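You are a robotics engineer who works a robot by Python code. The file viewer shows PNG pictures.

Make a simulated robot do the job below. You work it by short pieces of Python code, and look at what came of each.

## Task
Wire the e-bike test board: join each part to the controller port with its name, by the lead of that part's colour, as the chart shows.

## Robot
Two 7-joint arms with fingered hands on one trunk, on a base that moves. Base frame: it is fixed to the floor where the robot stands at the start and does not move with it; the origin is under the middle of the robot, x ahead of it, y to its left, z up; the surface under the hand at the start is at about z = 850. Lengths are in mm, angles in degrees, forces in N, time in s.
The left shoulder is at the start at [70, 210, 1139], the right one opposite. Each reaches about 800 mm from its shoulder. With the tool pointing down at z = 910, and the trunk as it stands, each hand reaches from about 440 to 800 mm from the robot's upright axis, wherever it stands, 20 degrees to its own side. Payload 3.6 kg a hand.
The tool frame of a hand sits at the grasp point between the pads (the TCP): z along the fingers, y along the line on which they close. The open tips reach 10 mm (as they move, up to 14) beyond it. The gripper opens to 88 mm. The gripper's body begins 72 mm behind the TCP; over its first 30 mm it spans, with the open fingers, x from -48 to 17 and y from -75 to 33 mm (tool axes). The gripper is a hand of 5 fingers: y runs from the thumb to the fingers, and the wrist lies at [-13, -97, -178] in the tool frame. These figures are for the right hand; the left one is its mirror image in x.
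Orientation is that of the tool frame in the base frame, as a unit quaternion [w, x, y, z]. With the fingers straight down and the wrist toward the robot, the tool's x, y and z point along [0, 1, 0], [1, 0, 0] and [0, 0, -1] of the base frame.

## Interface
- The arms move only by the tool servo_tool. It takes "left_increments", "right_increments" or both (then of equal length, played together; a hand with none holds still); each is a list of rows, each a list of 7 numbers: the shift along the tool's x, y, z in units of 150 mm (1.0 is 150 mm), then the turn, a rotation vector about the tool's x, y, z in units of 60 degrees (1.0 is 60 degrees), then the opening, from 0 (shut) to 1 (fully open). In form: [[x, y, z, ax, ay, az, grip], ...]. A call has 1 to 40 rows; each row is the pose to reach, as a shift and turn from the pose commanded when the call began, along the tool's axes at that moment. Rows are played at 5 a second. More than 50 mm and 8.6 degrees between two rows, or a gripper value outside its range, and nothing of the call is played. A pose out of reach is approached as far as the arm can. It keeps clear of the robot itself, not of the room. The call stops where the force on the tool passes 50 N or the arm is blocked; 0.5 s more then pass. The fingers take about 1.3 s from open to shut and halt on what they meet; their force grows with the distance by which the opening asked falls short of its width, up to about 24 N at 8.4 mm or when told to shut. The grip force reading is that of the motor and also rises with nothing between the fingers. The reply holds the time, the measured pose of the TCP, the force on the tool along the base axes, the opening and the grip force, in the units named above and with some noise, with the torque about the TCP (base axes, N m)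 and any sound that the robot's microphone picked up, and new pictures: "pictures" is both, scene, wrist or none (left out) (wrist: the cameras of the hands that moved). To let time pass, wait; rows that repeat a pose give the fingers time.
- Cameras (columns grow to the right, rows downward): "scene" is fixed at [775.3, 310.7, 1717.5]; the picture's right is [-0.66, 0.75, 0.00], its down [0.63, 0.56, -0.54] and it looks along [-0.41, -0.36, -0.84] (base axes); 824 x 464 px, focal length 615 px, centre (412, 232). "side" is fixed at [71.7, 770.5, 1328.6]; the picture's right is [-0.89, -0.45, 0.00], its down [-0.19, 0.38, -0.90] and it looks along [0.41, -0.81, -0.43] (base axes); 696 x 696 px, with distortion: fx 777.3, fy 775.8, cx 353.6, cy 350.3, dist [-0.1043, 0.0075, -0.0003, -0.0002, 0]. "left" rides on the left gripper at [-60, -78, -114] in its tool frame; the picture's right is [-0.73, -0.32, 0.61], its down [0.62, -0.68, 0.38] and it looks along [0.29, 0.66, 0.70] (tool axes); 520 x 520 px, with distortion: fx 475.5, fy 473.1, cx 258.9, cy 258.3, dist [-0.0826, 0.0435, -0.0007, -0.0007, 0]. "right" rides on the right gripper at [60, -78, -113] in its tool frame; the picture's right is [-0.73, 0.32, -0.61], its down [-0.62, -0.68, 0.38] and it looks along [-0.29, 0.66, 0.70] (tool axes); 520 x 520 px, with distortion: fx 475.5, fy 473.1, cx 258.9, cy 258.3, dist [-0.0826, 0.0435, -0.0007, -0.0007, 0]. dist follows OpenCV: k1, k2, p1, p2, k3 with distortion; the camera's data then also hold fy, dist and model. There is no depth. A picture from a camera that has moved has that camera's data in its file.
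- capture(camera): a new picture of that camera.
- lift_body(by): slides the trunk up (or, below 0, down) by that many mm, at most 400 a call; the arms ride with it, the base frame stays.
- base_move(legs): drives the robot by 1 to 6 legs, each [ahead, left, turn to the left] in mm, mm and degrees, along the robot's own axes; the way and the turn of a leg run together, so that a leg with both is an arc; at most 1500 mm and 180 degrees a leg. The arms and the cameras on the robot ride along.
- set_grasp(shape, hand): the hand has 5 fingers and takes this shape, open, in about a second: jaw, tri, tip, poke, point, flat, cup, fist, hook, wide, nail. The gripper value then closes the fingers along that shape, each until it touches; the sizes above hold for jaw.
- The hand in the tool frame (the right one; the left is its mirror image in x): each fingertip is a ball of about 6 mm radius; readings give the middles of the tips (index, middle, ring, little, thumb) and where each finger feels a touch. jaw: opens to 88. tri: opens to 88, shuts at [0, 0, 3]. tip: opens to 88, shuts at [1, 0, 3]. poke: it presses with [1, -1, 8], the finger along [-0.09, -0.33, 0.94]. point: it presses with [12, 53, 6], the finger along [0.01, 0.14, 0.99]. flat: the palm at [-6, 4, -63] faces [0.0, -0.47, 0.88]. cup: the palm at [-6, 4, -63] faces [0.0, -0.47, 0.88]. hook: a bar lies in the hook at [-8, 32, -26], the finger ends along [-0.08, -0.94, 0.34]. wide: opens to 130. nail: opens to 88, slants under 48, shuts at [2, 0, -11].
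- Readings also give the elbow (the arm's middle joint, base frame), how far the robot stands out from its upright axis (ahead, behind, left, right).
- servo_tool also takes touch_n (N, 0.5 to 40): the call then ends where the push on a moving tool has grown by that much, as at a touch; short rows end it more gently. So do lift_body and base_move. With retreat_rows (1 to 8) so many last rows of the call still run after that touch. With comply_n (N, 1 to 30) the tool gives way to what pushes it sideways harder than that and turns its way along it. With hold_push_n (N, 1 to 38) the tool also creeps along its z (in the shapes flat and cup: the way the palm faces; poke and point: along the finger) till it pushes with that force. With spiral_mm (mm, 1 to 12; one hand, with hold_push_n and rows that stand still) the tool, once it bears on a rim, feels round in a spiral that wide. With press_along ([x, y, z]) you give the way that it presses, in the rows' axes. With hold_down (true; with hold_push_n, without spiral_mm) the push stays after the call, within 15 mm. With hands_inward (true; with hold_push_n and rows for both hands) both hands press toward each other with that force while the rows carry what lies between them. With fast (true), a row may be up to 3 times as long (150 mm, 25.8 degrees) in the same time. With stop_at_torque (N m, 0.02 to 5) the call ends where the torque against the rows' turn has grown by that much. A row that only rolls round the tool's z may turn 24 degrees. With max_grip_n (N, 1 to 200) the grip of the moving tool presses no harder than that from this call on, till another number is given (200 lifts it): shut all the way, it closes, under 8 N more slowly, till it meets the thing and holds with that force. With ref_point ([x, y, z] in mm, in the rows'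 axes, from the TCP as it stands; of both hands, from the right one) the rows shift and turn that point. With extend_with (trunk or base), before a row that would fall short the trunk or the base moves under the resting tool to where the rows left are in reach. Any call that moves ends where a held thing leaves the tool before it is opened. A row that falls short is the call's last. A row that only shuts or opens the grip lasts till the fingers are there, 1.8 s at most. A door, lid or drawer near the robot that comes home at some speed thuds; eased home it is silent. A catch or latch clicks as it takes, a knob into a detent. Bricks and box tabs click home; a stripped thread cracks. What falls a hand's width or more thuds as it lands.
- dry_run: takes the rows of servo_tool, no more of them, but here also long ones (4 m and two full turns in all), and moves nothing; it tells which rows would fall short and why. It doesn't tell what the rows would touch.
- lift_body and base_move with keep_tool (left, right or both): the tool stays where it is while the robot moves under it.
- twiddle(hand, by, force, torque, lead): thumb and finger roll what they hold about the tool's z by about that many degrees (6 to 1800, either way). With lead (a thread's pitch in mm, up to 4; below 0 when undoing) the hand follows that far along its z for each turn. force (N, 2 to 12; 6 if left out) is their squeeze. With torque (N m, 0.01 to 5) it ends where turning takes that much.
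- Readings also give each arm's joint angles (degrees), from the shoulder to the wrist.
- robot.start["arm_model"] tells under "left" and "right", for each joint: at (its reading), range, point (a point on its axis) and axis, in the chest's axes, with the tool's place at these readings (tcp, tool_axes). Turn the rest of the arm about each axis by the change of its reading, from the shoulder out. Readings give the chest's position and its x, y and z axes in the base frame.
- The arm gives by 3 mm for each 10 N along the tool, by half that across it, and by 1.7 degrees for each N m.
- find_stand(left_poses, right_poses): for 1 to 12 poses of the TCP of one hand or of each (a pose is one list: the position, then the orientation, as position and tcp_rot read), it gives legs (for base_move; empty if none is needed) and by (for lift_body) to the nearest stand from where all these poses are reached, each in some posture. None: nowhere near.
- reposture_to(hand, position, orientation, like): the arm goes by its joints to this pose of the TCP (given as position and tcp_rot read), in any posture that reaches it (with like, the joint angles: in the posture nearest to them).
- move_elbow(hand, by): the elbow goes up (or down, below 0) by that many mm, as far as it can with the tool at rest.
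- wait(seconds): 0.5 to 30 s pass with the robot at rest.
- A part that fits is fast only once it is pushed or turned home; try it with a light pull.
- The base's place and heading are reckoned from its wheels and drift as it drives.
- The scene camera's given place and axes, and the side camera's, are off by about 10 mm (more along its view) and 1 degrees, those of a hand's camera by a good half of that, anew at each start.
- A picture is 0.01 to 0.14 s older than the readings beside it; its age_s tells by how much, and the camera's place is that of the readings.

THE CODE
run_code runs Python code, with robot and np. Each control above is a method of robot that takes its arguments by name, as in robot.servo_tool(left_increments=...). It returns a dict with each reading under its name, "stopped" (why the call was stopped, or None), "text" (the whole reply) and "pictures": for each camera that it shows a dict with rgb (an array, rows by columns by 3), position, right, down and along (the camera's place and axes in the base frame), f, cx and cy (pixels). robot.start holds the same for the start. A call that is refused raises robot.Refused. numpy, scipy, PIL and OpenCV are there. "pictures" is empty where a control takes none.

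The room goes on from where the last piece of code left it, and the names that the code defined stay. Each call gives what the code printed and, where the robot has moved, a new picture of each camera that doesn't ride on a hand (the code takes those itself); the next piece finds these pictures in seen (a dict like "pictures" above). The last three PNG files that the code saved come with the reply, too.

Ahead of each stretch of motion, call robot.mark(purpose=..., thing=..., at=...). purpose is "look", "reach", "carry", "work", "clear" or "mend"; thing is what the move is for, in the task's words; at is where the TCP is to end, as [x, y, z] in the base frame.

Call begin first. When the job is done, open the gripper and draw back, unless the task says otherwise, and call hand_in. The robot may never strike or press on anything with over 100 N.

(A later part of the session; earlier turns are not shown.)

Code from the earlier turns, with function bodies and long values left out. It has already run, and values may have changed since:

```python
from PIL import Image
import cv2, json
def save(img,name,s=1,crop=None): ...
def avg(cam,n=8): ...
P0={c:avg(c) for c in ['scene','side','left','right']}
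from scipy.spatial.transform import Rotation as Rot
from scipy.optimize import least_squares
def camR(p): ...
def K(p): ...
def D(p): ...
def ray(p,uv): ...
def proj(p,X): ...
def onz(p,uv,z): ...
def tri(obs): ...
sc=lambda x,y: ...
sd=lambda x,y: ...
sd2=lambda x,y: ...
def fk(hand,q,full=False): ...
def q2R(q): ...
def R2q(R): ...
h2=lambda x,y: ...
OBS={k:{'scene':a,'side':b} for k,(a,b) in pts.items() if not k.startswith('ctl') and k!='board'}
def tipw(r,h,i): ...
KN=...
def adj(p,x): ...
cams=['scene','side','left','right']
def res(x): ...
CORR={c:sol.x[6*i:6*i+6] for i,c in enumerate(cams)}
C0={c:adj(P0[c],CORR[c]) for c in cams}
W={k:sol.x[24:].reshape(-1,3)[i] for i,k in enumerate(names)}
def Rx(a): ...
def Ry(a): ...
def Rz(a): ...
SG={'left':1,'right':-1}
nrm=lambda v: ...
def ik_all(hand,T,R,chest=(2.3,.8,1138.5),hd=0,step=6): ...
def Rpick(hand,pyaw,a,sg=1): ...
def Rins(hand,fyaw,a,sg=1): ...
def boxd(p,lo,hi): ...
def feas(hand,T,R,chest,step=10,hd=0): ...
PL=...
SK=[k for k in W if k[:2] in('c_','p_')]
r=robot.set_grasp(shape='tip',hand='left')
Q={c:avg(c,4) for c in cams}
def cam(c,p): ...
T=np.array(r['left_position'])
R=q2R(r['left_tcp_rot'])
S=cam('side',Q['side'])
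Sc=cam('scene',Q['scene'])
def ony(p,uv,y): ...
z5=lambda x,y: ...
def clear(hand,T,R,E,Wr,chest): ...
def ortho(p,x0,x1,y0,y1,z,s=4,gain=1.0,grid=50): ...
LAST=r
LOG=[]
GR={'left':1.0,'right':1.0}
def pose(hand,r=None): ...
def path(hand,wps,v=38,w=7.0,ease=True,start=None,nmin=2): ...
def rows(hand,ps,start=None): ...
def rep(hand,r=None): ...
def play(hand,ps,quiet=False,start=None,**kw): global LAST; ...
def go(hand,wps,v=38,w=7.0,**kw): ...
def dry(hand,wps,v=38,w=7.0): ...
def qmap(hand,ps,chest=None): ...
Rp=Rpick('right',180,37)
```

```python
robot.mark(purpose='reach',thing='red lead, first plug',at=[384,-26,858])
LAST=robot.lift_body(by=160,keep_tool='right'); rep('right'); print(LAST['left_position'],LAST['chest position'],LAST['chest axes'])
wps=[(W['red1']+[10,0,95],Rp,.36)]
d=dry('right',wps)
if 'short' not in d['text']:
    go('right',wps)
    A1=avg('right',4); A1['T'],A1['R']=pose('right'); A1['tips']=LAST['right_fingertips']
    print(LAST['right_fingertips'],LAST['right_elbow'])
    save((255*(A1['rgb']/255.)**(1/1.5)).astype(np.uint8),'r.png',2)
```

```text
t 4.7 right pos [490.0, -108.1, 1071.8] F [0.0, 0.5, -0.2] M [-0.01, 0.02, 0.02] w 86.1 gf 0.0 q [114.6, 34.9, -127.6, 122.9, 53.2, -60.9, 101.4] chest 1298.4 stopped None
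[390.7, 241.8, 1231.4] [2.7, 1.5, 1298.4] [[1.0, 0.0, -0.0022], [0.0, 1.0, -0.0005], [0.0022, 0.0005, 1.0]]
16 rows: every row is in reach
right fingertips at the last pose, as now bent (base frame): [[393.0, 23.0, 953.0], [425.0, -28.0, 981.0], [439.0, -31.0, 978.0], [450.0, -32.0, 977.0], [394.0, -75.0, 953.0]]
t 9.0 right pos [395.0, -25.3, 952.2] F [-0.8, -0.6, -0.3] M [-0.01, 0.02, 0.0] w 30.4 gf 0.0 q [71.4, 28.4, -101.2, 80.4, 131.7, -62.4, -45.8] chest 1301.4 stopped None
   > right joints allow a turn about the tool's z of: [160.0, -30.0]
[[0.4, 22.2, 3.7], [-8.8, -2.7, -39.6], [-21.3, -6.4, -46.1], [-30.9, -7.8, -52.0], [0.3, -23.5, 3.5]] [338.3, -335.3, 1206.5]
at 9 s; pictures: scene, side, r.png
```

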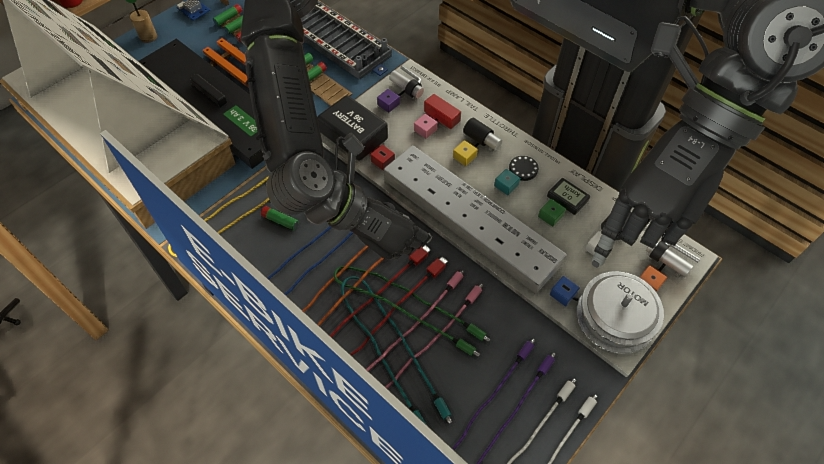

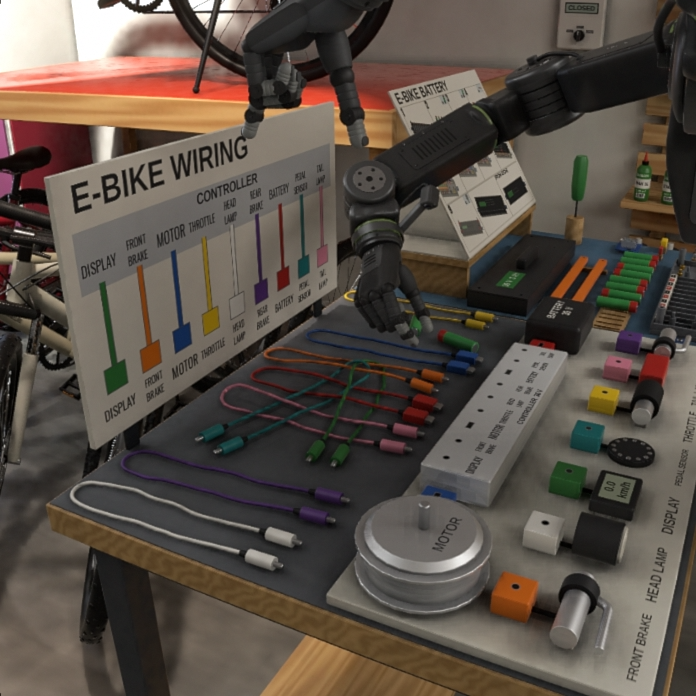

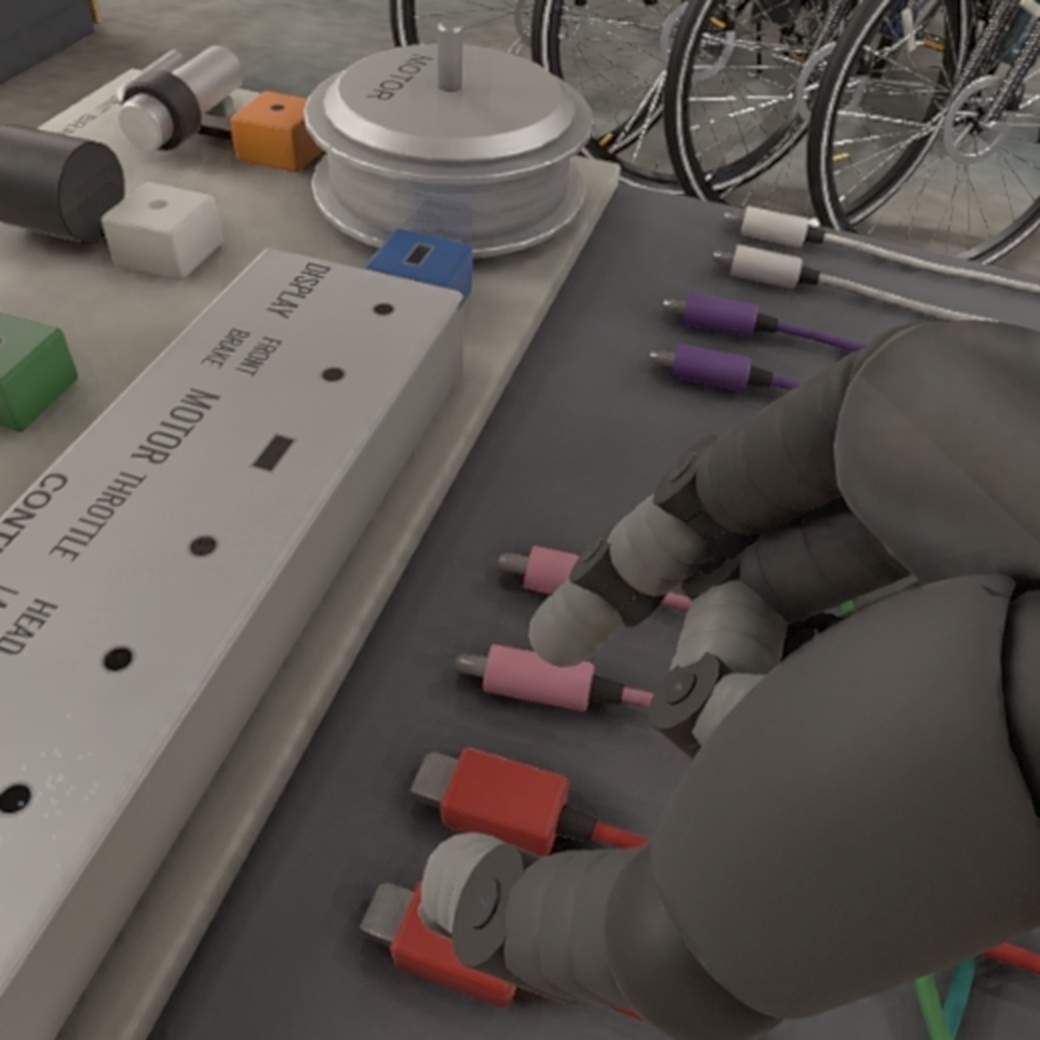

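```python
def avg(cam,n=4):
    ps=[robot.capture(camera=cam)['pictures'][cam] for i in range(n)]
    p=dict(ps[-1]); p['rgb']=np.mean([q['rgb'].astype(float) for q in ps],0).round().astype(np.uint8)
    for k in('position','right','down','along'): p[k]=np.mean([q[k] for q in ps],0)
    p['cam']=cam; p['sd']=np.std([q['position'] for q in ps],0)
    if cam in SG:
        p['T'],p['R']=pose(cam); p['tips']=np.array(LAST[cam+'_fingertips'])
    return p
def br(img,g=1.5): return (255*(img/255.)**(1/g)).astype(np.uint8)
def blob(p,uv,rad,dark=True):
    g=p['rgb'].astype(float).mean(2); u,v=uv
    for it in range(3):
        x0,y0=int(round(u)),int(round(v)); ys,xs=np.mgrid[y0-rad:y0+rad+1,x0-rad:x0+rad+1]
        a=g[np.clip(ys,0,g.shape[0]-1),np.clip(xs,0,g.shape[1]-1)]; m=(xs-u)**2+(ys-v)**2<=rad*rad
        bg=np.percentile(a[m],70); lo=np.percentile(a[m],3); w=np.clip((bg-a)/(bg-lo+1e-6)*2-.5,0,1)*m
        u,v=(w*xs).sum()/w.sum(),(w*ys).sum()/w.sum()
    return np.array([u,v])
A1=avg('right',6); print(A1['sd'],A1['R'].T@(A1['position']-A1['T']),camR(A1)@A1['R'])
o={}
for k,uv,rad in [('c_green',(383,309),9),('c_orange',(333,374),10),('c_blue',(273,453),18),('c_yellow',(202,546),11),('c_white',(118,659),12)]:
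    o[k]=blob(A1,h2(*uv),rad); print(k,o[k],h2(*uv),proj(A1,W[k]))
o.update({'c_purple':h2(13,799),'p_white':h2(158,204),'p_orange':h2(277,107),'p_blue':h2(418,254),'wh2':h2(776,227),'wh1':h2(766,267),'pu2':h2(720,315),'pu1':h2(712,367),'pink1':h2(538,678)})
for k in o: print(k,np.array(o[k])-proj(A1,W[k]))
for i in (0,4): print('tip',i,proj(A1,A1['T']+A1['R']@A1['tips'][i])*2+1)
A1['obs']=o
S1=avg('side',6);Sc1=avg('scene',6)
save(S1['rgb'],'sd.png',8,(350,260,470,370))
save(br(A1['rgb']),'r.png',5,(170,260,370,520))
for i in (0,4): print('side tip',i,(proj(cam('side',S1),A1['T']+A1['R']@A1['tips'][i])-[350,260])*8)
for i in (0,4): print('side ltip',i,(proj(cam('side',S1),tipw(LAST,'left',i))),proj(cam('scene',Sc1),tipw(LAST,'left',i)))
```

```text
[0. 0. 0.] [  60.96  -77.32 -114.4 ] [[-0.73  0.32 -0.61]
 [-0.62 -0.68  0.38]
 [-0.29  0.66  0.7 ]]
c_green [191.27 154.18] (191.0, 154.0) [189.63 152.3 ]
c_orange [166.06 186.87] (166.0, 186.5) [165.1 183.3]
c_blue [136.25 226.05] (136.0, 226.0) [136.7  219.57]
c_yellow [101.11 272.64] (100.5, 272.5) [102.51 263.42]
c_white [ 58.55 329.15] (58.5, 329.0) [ 62.48 315.85]
c_green [1.64 1.88]
c_orange [0.95 3.57]
c_blue [-0.44  6.48]
c_yellow [-1.4   9.22]
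c_white [-3.93 13.3 ]
c_purple [-6.93 18.81]
p_white [-2.2  -1.02]
p_orange [-0.61 -3.16]
p_blue [ 3.36 -0.16]
wh2 [ 7.02 -0.58]
wh1 [6.24 0.35]
pu2 [6.24 1.62]
pu1 [6.32 2.48]
pink1 [ 4.5 11.3]
tip 0 [545.84 603.8 ]
tip 4 [449.32 837.96]
side tip 0 [509.13 654.  ]
side tip 4 [625.75 543.85]
side ltip 0 [250.55 131.97] [598.43 258.26]
side ltip 4 [359.19 138.77] [653.58 194.01]
at 9 s; pictures: sd.png, r.png
```

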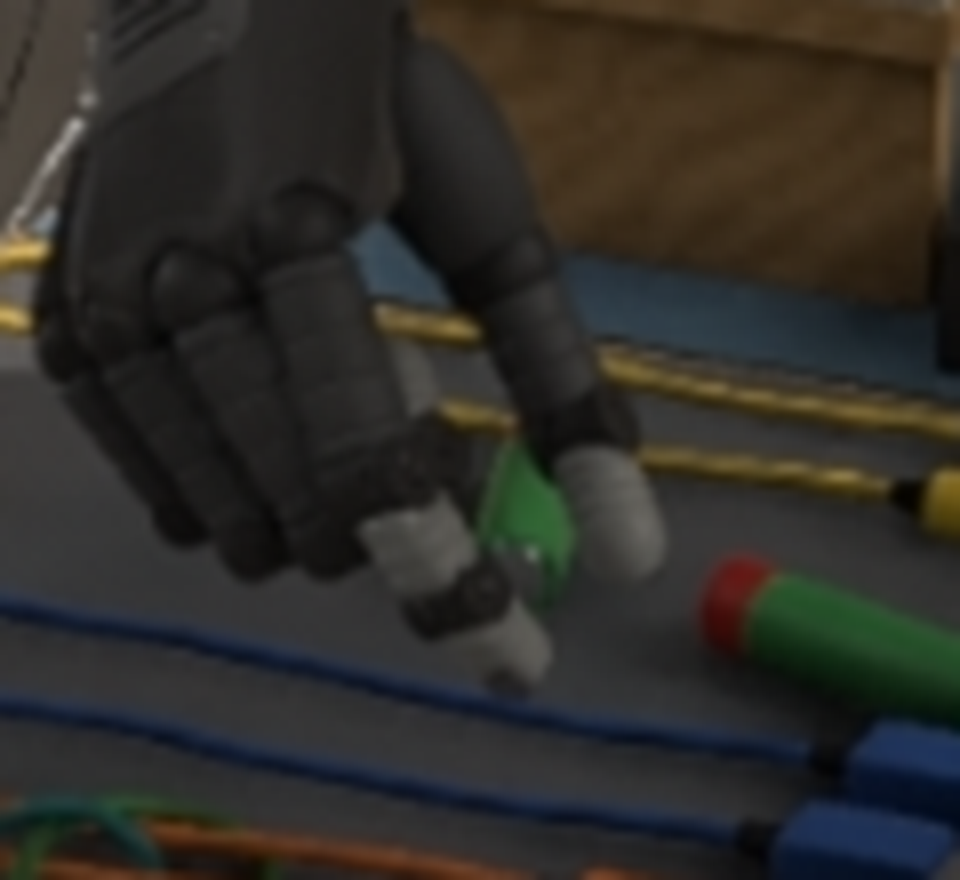

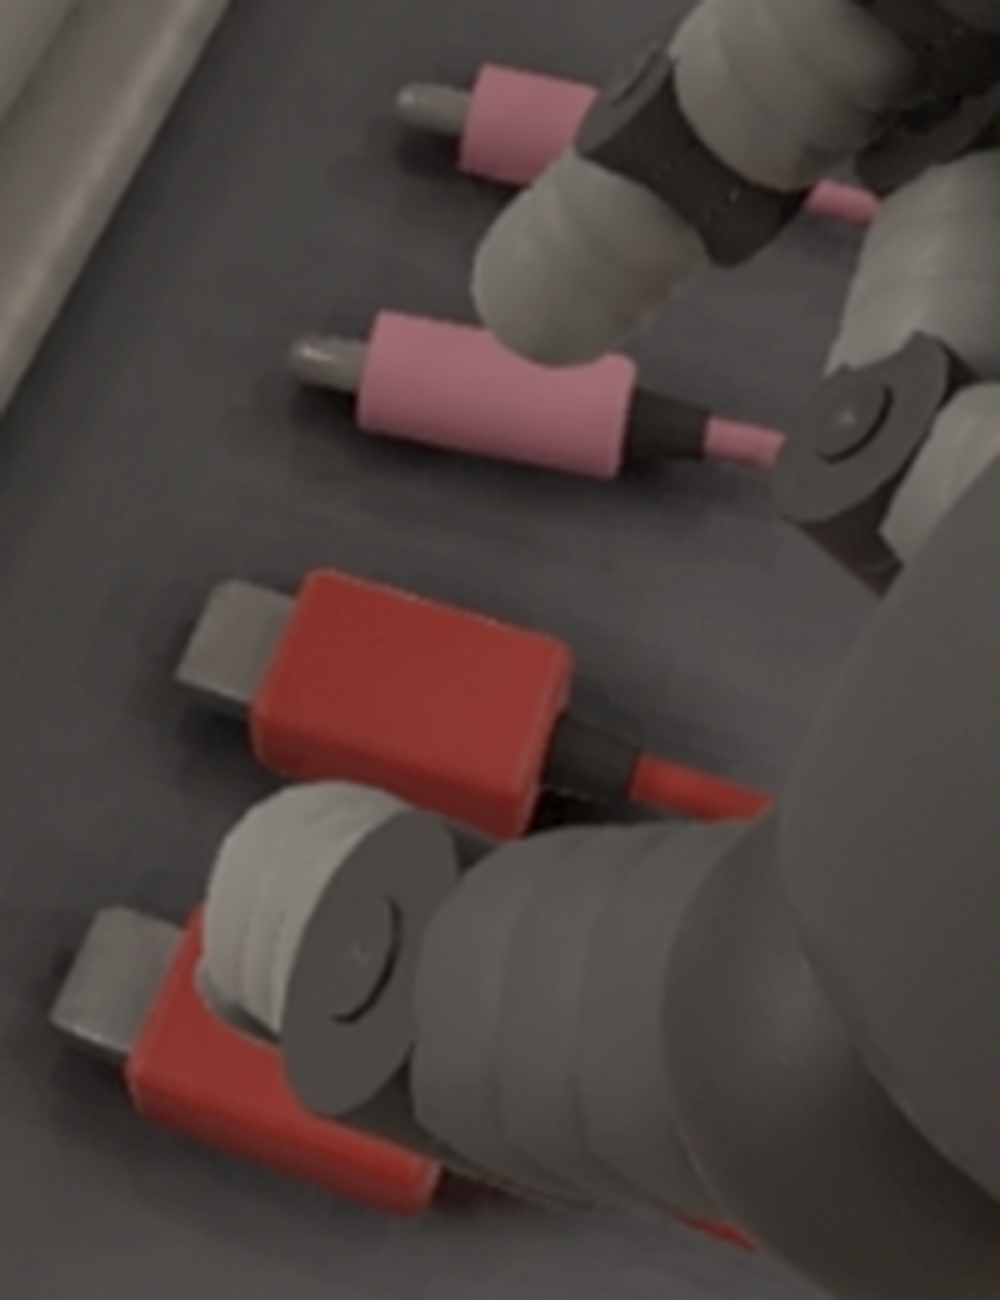

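```python
def adjc(p,x):
    """correction in the camera's own axes"""
    q=dict(p); M=camR(p); q['position']=np.array(p['position'])+M.T@x[:3]
    q['right'],q['down'],q['along']=Rot.from_rotvec(np.radians(x[3:6])).as_matrix()@M; return q
VIEWS=[]
for c in cams:
    p=P0[c]; p['cam']=c; p['obs']={k:OBS[k][c] for k in OBS if c in OBS[k]}; p['sig']=.5; VIEWS.append(p)
P0['side']['obs']['p_orange']=sd(703,1186)
A1['sig']=.5; A1['known']=[(A1['T']+A1['R']@A1['tips'][0],(281.1,316.1),2.),(A1['T']+A1['R']@A1['tips'][4],(232.5,436.5),5.)]
VIEWS.append(A1)
P0['side']['known']=[(X,uv,1.5) for X,c,uv in KN if c=='side']+[(A1['T']+A1['R']@A1['tips'][0],(350+512/8,260+655/8),1.),(A1['T']+A1['R']@A1['tips'][4],(350+622/8,260+537/8),1.)]
P0['scene']['known']=[(X,uv,1.5) for X,c,uv in KN if c=='scene']
CC={c:np.zeros(6) for c in cams}
def BA(verbose=True):
    global CC
    names=sorted({k for v in VIEWS for k in v['obs']}); ix={k:i for i,k in enumerate(names)}; nv=len(VIEWS)
    g=lambda f:[ix[k] for k in names if f(k)]
    gc=g(lambda k:k.startswith('c_')); gp=g(lambda k:k.startswith('p_')); gl=g(lambda k:k[:2] in('or','pi','gr','pu','wh','te'))
    def res(x):
        X=x[24+6*nv:].reshape(-1,3); r=[]
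        for i,c in enumerate(cams):
            s=1 if i<2 else .55
            r+=list(x[6*i:6*i+3]/(8*s))+list(x[6*i+3:6*i+6]/(.7*s))
        for j,v in enumerate(VIEWS):
            i=cams.index(v['cam']); e=x[24+6*j:30+6*j]; r+=list(e[:3]/(.3 if i>1 else .01))+list(e[3:]/(.08 if i>1 else .001))
            c=adjc(v,x[6*i:6*i+6]+e)
            if v['obs']: r+=list(((proj(c,X[[ix[k] for k in v['obs']]])-np.array(list(v['obs'].values())))/v['sig']).ravel())
            for Xk,uv,s in v.get('known',[]): r+=list((proj(c,Xk)-uv)/s)
        for gg in(gc,gp,gl): r+=list((X[gg,2]-X[gg,2].mean())/(.3 if gg is gl else .1))
        for k,(ax,val,s) in FIX.items(): r.append((X[ix[k],ax]-val)/s)
        return np.array(r)
    sol=least_squares(res,np.r_[np.concatenate([CC[c] for c in cams]),np.zeros(6*nv),np.array([W[k] for k in names]).ravel()],loss='soft_l1')
    CC={c:sol.x[6*i:6*i+6] for i,c in enumerate(cams)}
    for k in names: W[k]=sol.x[24+6*nv:].reshape(-1,3)[ix[k]]
    if verbose:
        print('cost',sol.cost); print(CC)
        for k in names:
            if not k.startswith('ch'): print(k,W[k])
FIX={}
BA()
def cc(p): return adjc(p,CC[p['cam']])
a=cc(A1)
for k in A1['obs']: print(k,np.array(A1['obs'][k])-proj(a,W[k]),end=' ')
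for X,uv,s in A1['known']: print(uv-proj(a,X))
save(ortho(a,340,430,-60,110,856.5,8,1.5,10),'a.png')
save(ortho(a,340,430,-60,110,862,8,1.5,10),'b.png')
```

```text
cost 27.719697917034818
{'scene': array([ 0.41, -6.22, -1.88,  0.13,  0.28,  1.11]), 'side': array([-2.04, -6.27, -8.16,  0.02,  0.57,  0.01]), 'left': array([ 1.84, -4.81, -3.72, -0.27, -1.02, -0.32]), 'right': array([-2.6 , -4.82, 10.  ,  0.45,  0.06,  0.07])}
blue1 [ 381.84 -176.39  855.91]
blue2 [ 381.5  -138.55  856.84]
c_blue [294.75  64.09 896.02]
c_green [294.68 136.23 896.04]
c_orange [294.68 100.24 896.04]
c_pink [ 294.86 -152.28  896.03]
c_purple [294.82 -44.19 896.03]
c_red [294.64 -80.23 896.03]
c_teal [ 294.7  -116.21  896.03]
c_white [294.91  -7.95 896.03]
c_yellow [294.87  28.06 896.03]
gr1 [423.28 127.6  856.6 ]
gr2 [453.04 132.07 856.45]
or1 [403.06 -99.86 856.55]
or2 [404.13 -65.12 856.65]
p_blue [284.4 187.4 884.7]
p_green [177.77  87.12 884.68]
p_orange [177.24 277.12 884.68]
p_pink [ 177.9  -198.11  884.68]
p_purple [ 177.75 -293.    884.68]
p_red [ 284.47 -203.93  884.68]
p_teal [177.73  -7.94 884.68]
p_white [177.58 181.96 884.67]
p_yellow [ 177.71 -102.81  884.68]
pink1 [378.77  46.41 856.61]
pink2 [378.24  84.82 856.46]
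pu1 [397.75 201.21 856.57]
pu2 [394.37 236.81 856.4 ]
red1 [384.86 -26.   856.49]
red2 [382.21   9.79 856.91]
te1 [546.04 166.13 856.44]
te2 [581.39 154.76 856.51]
wh1 [406.98 280.76 856.47]
wh2 [405.79 316.67 856.45]
c_green [-0.02 -0.13] c_orange [ 0.02 -0.13] c_blue [-0.03  0.04] c_yellow [ 0.08 -0.02] c_white [-0.   -0.02] c_purple [-0.01 -0.02] p_white [-0.06 -0.03] p_orange [-0.16 -0.13] p_blue [ 0.32 -0.19] wh2 [ 0.53 -0.14] wh1 [-0.21 -0.02] pu2 [-0.01  0.12] pu1 [-0.09 -0.11] pink1 [-0.05 -0.02] [-0.5   0.99]
[ 0.94 -7.99]
at 9 s; pictures: a.png, b.png
```

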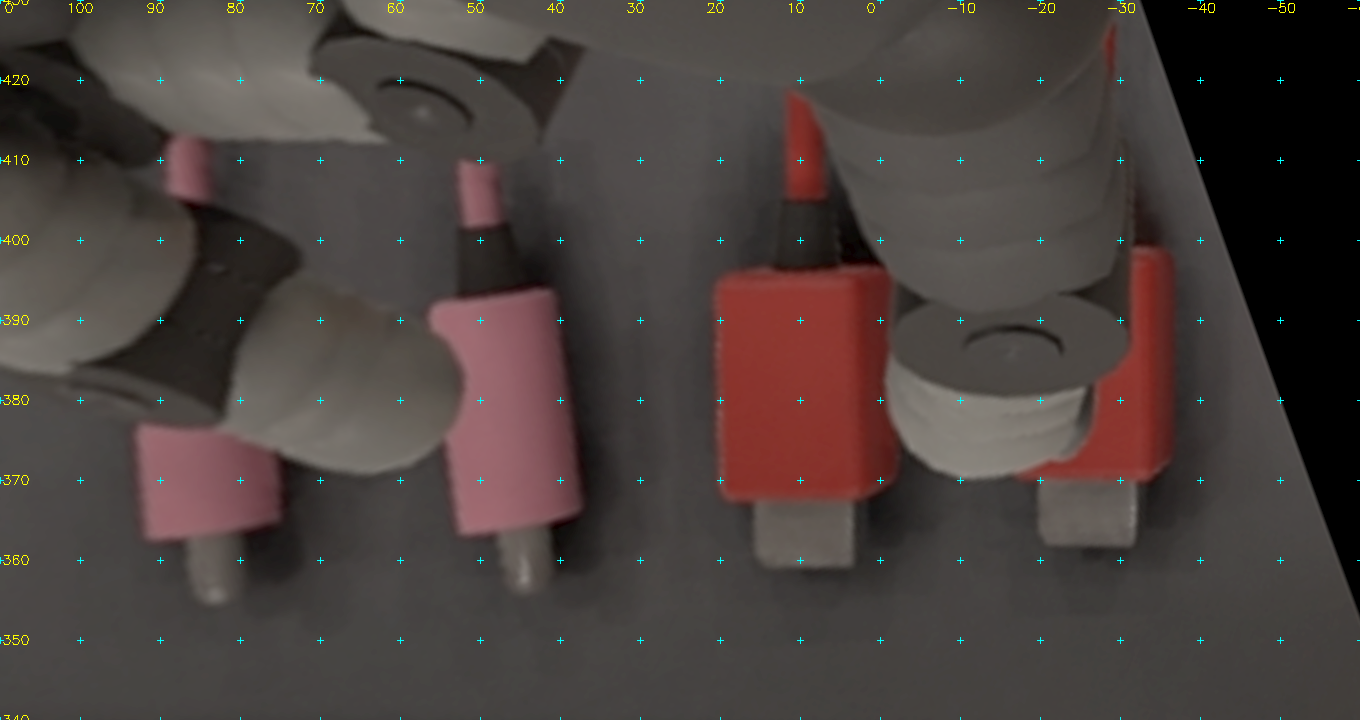

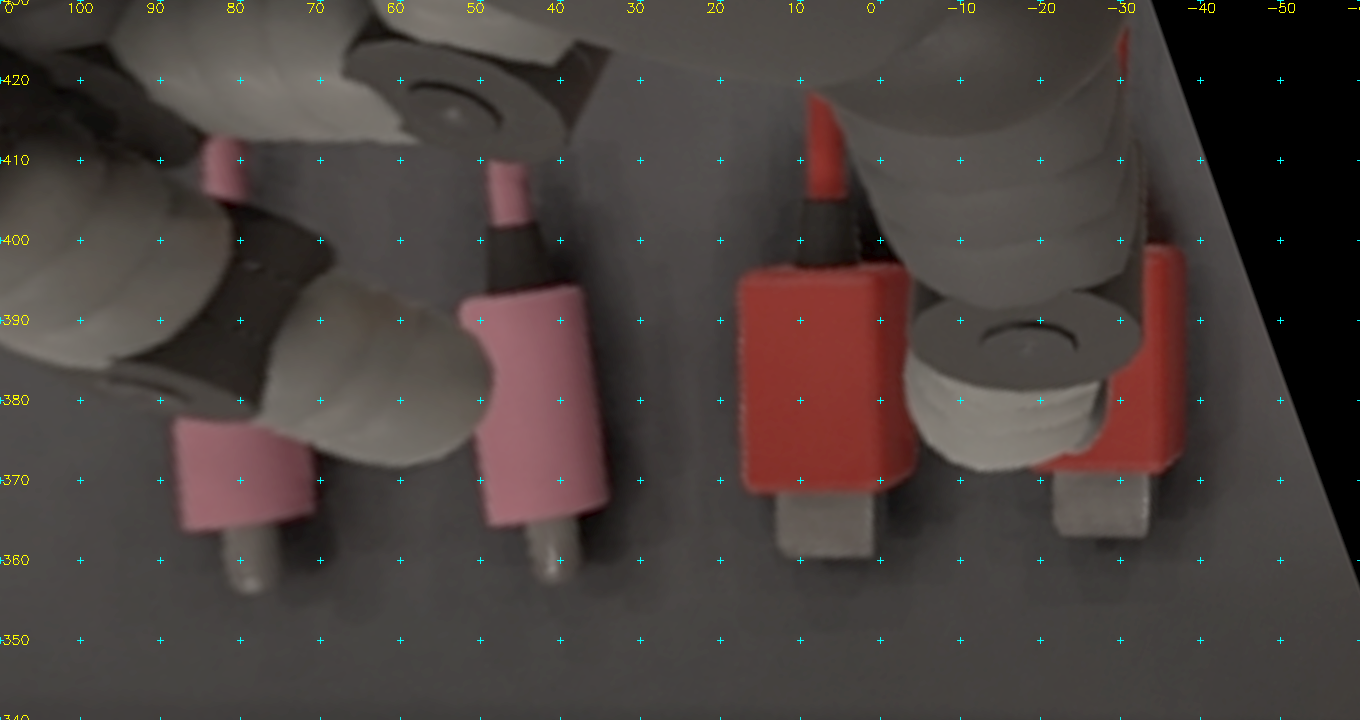

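```python
PP=np.array([0.3,0,3.6])
def tcp_for(hand,X,R): return np.array(X,float)-R@(PP*[-SG[hand],1,1])
Rp=Rpick('right',181,37); G=np.array([385.2,-26.3,856.3])
go('right',[(tcp_for('right',G+[0,0,20],Rp),Rp,.25)],v=25)
A2=avg('right'); print(A2['tips'],A2['R'].T@(A2['position']-A2['T']))
def marks(p,Xs,s=2,crop=None,g=1.5,name='r.png',segs=()):
    im=br(p['rgb'],g); c=crop or (0,0,im.shape[1],im.shape[0]); im=im[c[1]:c[3],c[0]:c[2]]
    im=np.array(Image.fromarray(im).resize((int(im.shape[1]*s),int(im.shape[0]*s)),Image.LANCZOS)); q=cc(p)
    f=lambda X:tuple(int(round(t)) for t in np.clip((proj(q,X)+.5-c[:2])*s-.5,-5000,5000))
    for X in Xs:
        if (np.array(X)-q['position'])@q['along']>20: cv2.drawMarker(im,f(X),(0,255,255),cv2.MARKER_CROSS,11,1)
    for a,b in segs: cv2.line(im,f(a),f(b),(255,255,0),1,cv2.LINE_AA)
    if name: Image.fromarray(im).save(name)
    return im
tw=lambda p,i:p['T']+p['R']@p['tips'][i]
marks(A2,[tw(A2,0),tw(A2,4)]+[W[k] for k in SK]+[W[k] for k in('red1','red2','pink1','pink2','pu1','pu2','wh1','wh2')])
S2=avg('side'); _=marks(S2,[tw(A2,0),tw(A2,4),G],8,(360,330,470,440),name='sd.png')
```

```text
t 10.5 right pos [388.0, -26.8, 881.8] F [0.4, 0.8, 0.1] M [0.0, -0.01, 0.01] w 19.5 gf 0.2 q [64.0, 23.1, -102.5, 69.0, 131.1, -62.7, -54.6] chest 1298.9 stopped None
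   > right joints allow a turn about the tool's z of: [160.0, -20.0]
[[  1.1  15.7   3.6]
 [ -7.8  -5.1 -40.2]
 [-20.7  -7.  -47.1]
 [-30.   -7.3 -51.8]
 [ -0.4 -17.    3.2]] [  61.04  -77.29 -113.32]
at 11 s; pictures: scene, side, r.png, sd.png
```

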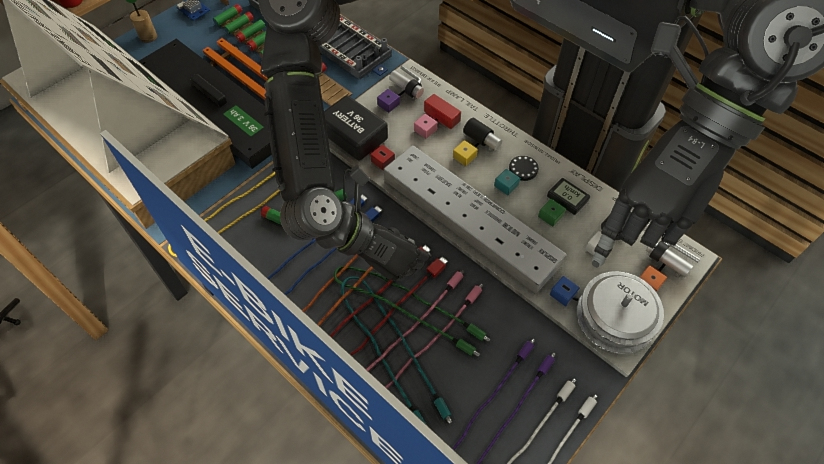

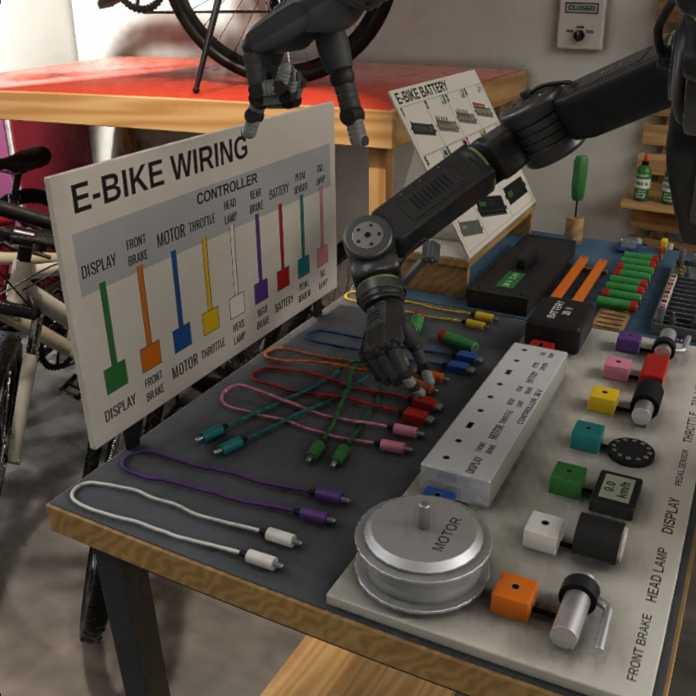

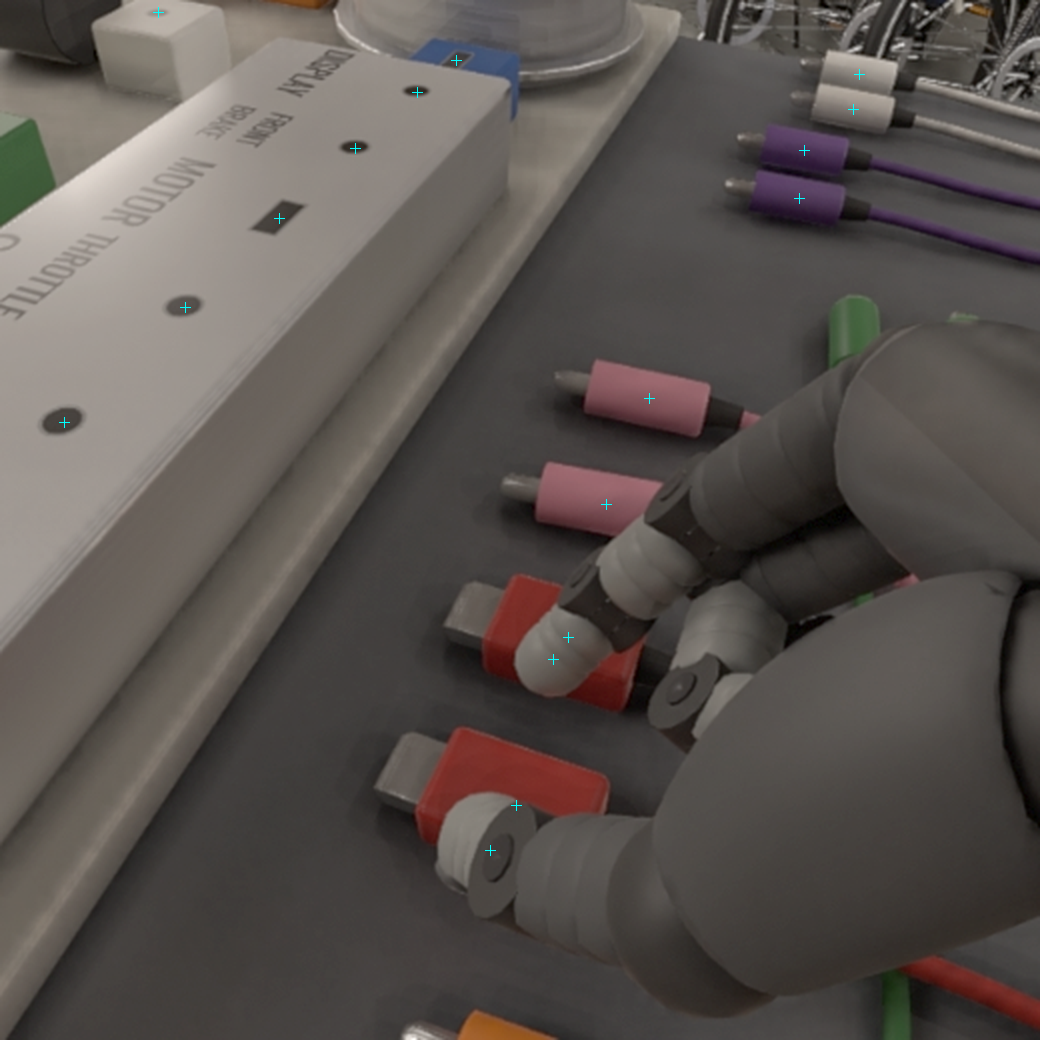

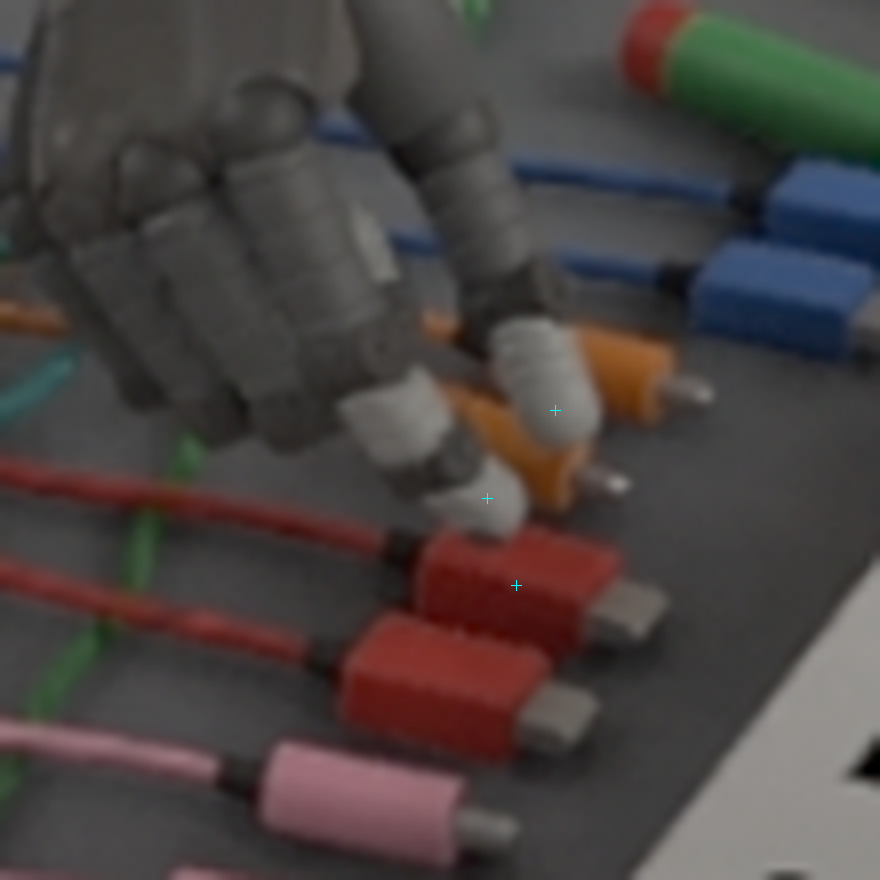

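```python
T=tcp_for('right',G+[0,0,-1.5],Rp); T0,_=pose('right')
ps=[(T0+(T-T0)*f,Rp,.29) for f in (.1,.3,.5,.68,.8,.88,.94,1.)]
play('right',ps,touch_n=3)
A3=avg('right'); print(A3['tips'],A3['R'].T@(A3['position']-A3['T']),tw(A3,0),tw(A3,4))
marks(A3,[tw(A3,0),tw(A3,4),G],4,(150,230,420,500))
S2=avg('side'); _=marks(S2,[tw(A3,0),tw(A3,4),G],8,(360,330,470,440),name='sd.png')
```

```text
t 12.7 right pos [387.4, -26.2, 861.3] F [0.1, -0.5, 0.5] M [-0.01, 0.01, 0.01] w 25.5 gf 0.0 q [61.2, 21.0, -101.7, 64.2, 130.5, -63.3, -57.2] chest 1298.9 stopped stopped in row 8 (right hand): the force on the tool changed by as much as was asked; the commanded pose now lies on the row's line, as far along as the tool got
   > right joints allow a turn about the tool's z of: [160.0, -20.0]
   > stopped in row 8 (right hand): the force on the tool changed by as much as was asked; the commanded pose now lies on the row's line, as far along as the tool got
[[  0.4  18.6   3. ]
 [ -8.3  -3.5 -39.5]
 [-20.7  -7.  -47.1]
 [-30.   -7.3 -51.8]
 [  0.3 -18.8   2.8]] [  59.62  -75.81 -113.15] [384.9   -7.66 859.08] [385.85 -45.04 859.32]
at 13 s; pictures: scene, side, r.png, sd.png
```

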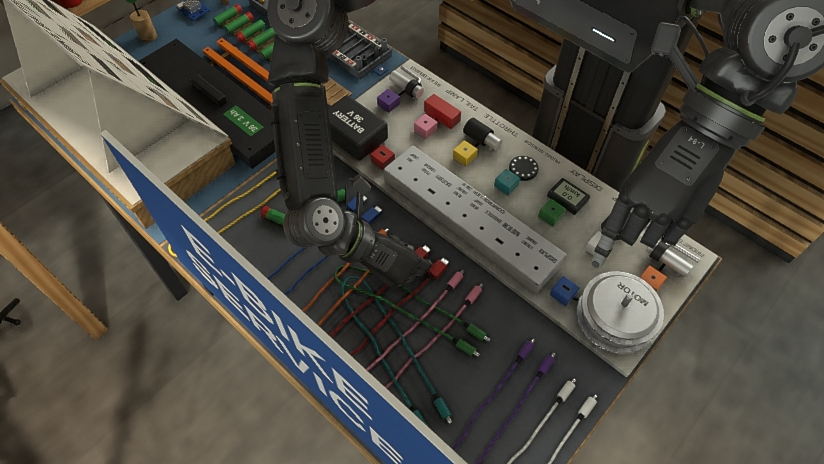

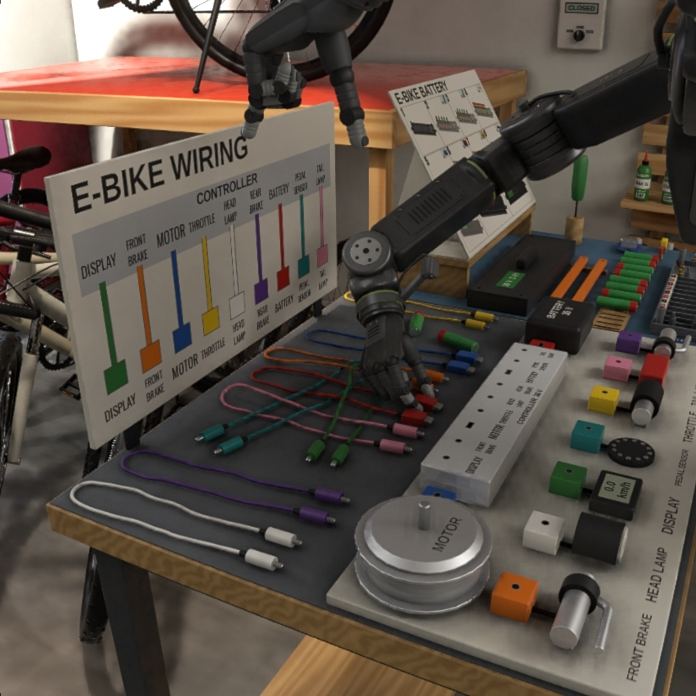

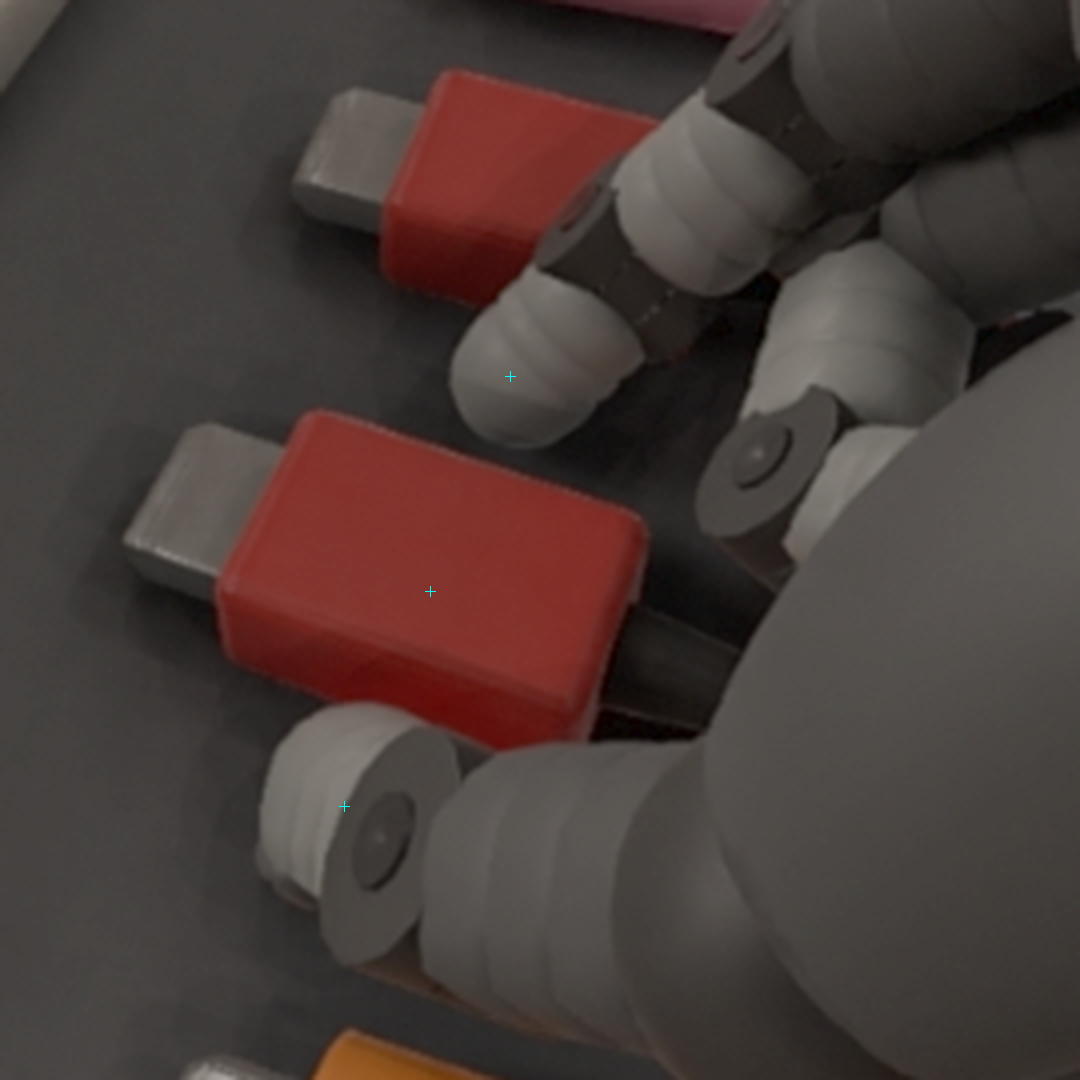

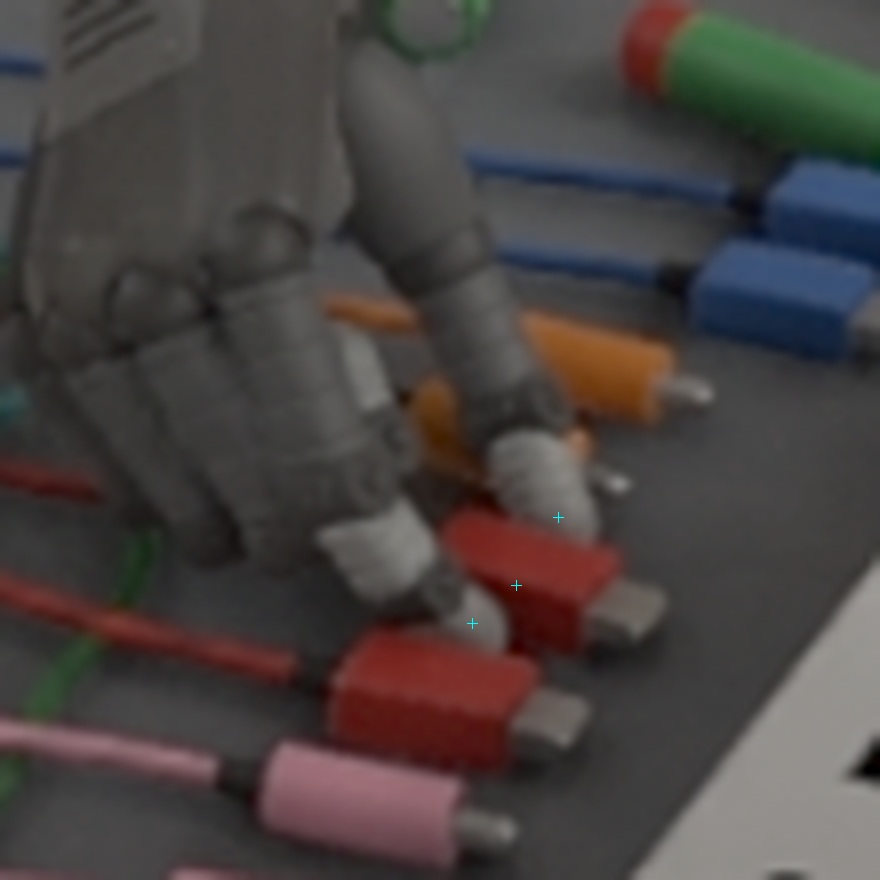

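```python
T0,R0=pose('right')
play('right',[(T0+[0,0,-1],R0,.24),(T0+[0,0,-2],R0,.24),(T0+[0,0,-3],R0,.24)],touch_n=5)
T0,R0=pose('right')
play('right',[(T0,R0,0.)])
A3=avg('right'); print(A3['tips'],A3['R'].T@(A3['position']-A3['T']),tw(A3,0),tw(A3,4))
marks(A3,[tw(A3,0),tw(A3,4),G],4,(150,230,420,500))
S2=avg('side'); _=marks(S2,[tw(A3,0),tw(A3,4),G],8,(360,330,470,440),name='sd.png')
```

```text
t 14.2 right pos [387.4, -25.5, 860.2] F [0.3, -0.6, 2.2] M [-0.02, 0.03, 0.01] w 22.5 gf 0.0 q [61.1, 20.9, -101.5, 64.1, 130.4, -63.4, -57.2] chest 1298.8 stopped stopped in row 3 (right hand): the force on the tool changed by as much as was asked; the commanded pose now lies on the row's line, as far along as the tool got
   > right_touch: [[-3.6, 17.7, 10.1], -, -, -, [-5.0, -21.2, 8.8]]
   > right joints allow a turn about the tool's z of: [160.0, -20.0]
   > stopped in row 3 (right hand): the force on the tool changed by as much as was asked; the commanded pose now lies on the row's line, as far along as the tool got
t 15.3 right pos [386.3, -25.5, 860.4] F [-1.1, 0.2, 0.7] M [0.01, -0.05, 0.0] w 10.8 gf 10.8 q [61.1, 21.0, -101.5, 64.2, 130.3, -63.3, -57.2] chest 1298.9 stopped None
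   > left_mean force: [0.13, 0.15, -0.16]
   > right_mean force: [0.61, -0.24, 2.02]
   > right_touch: [[0.5, 7.5, 2.7], -, -, -, [-0.2, -10.1, 1.7]]
   > right joints allow a turn about the tool's z of: [160.0, -20.0]
[[  0.7  11.    3.3]
 [ -6.8  -3.  -41.4]
 [-21.1  -6.  -49.2]
 [-29.7  -6.9 -55. ]
 [  1.8 -11.9   2.4]] [  59.23  -76.43 -113.94] [383.53 -14.56 858.15] [383.66 -37.46 859.62]
at 16 s; pictures: scene, side, r.png, sd.png
```

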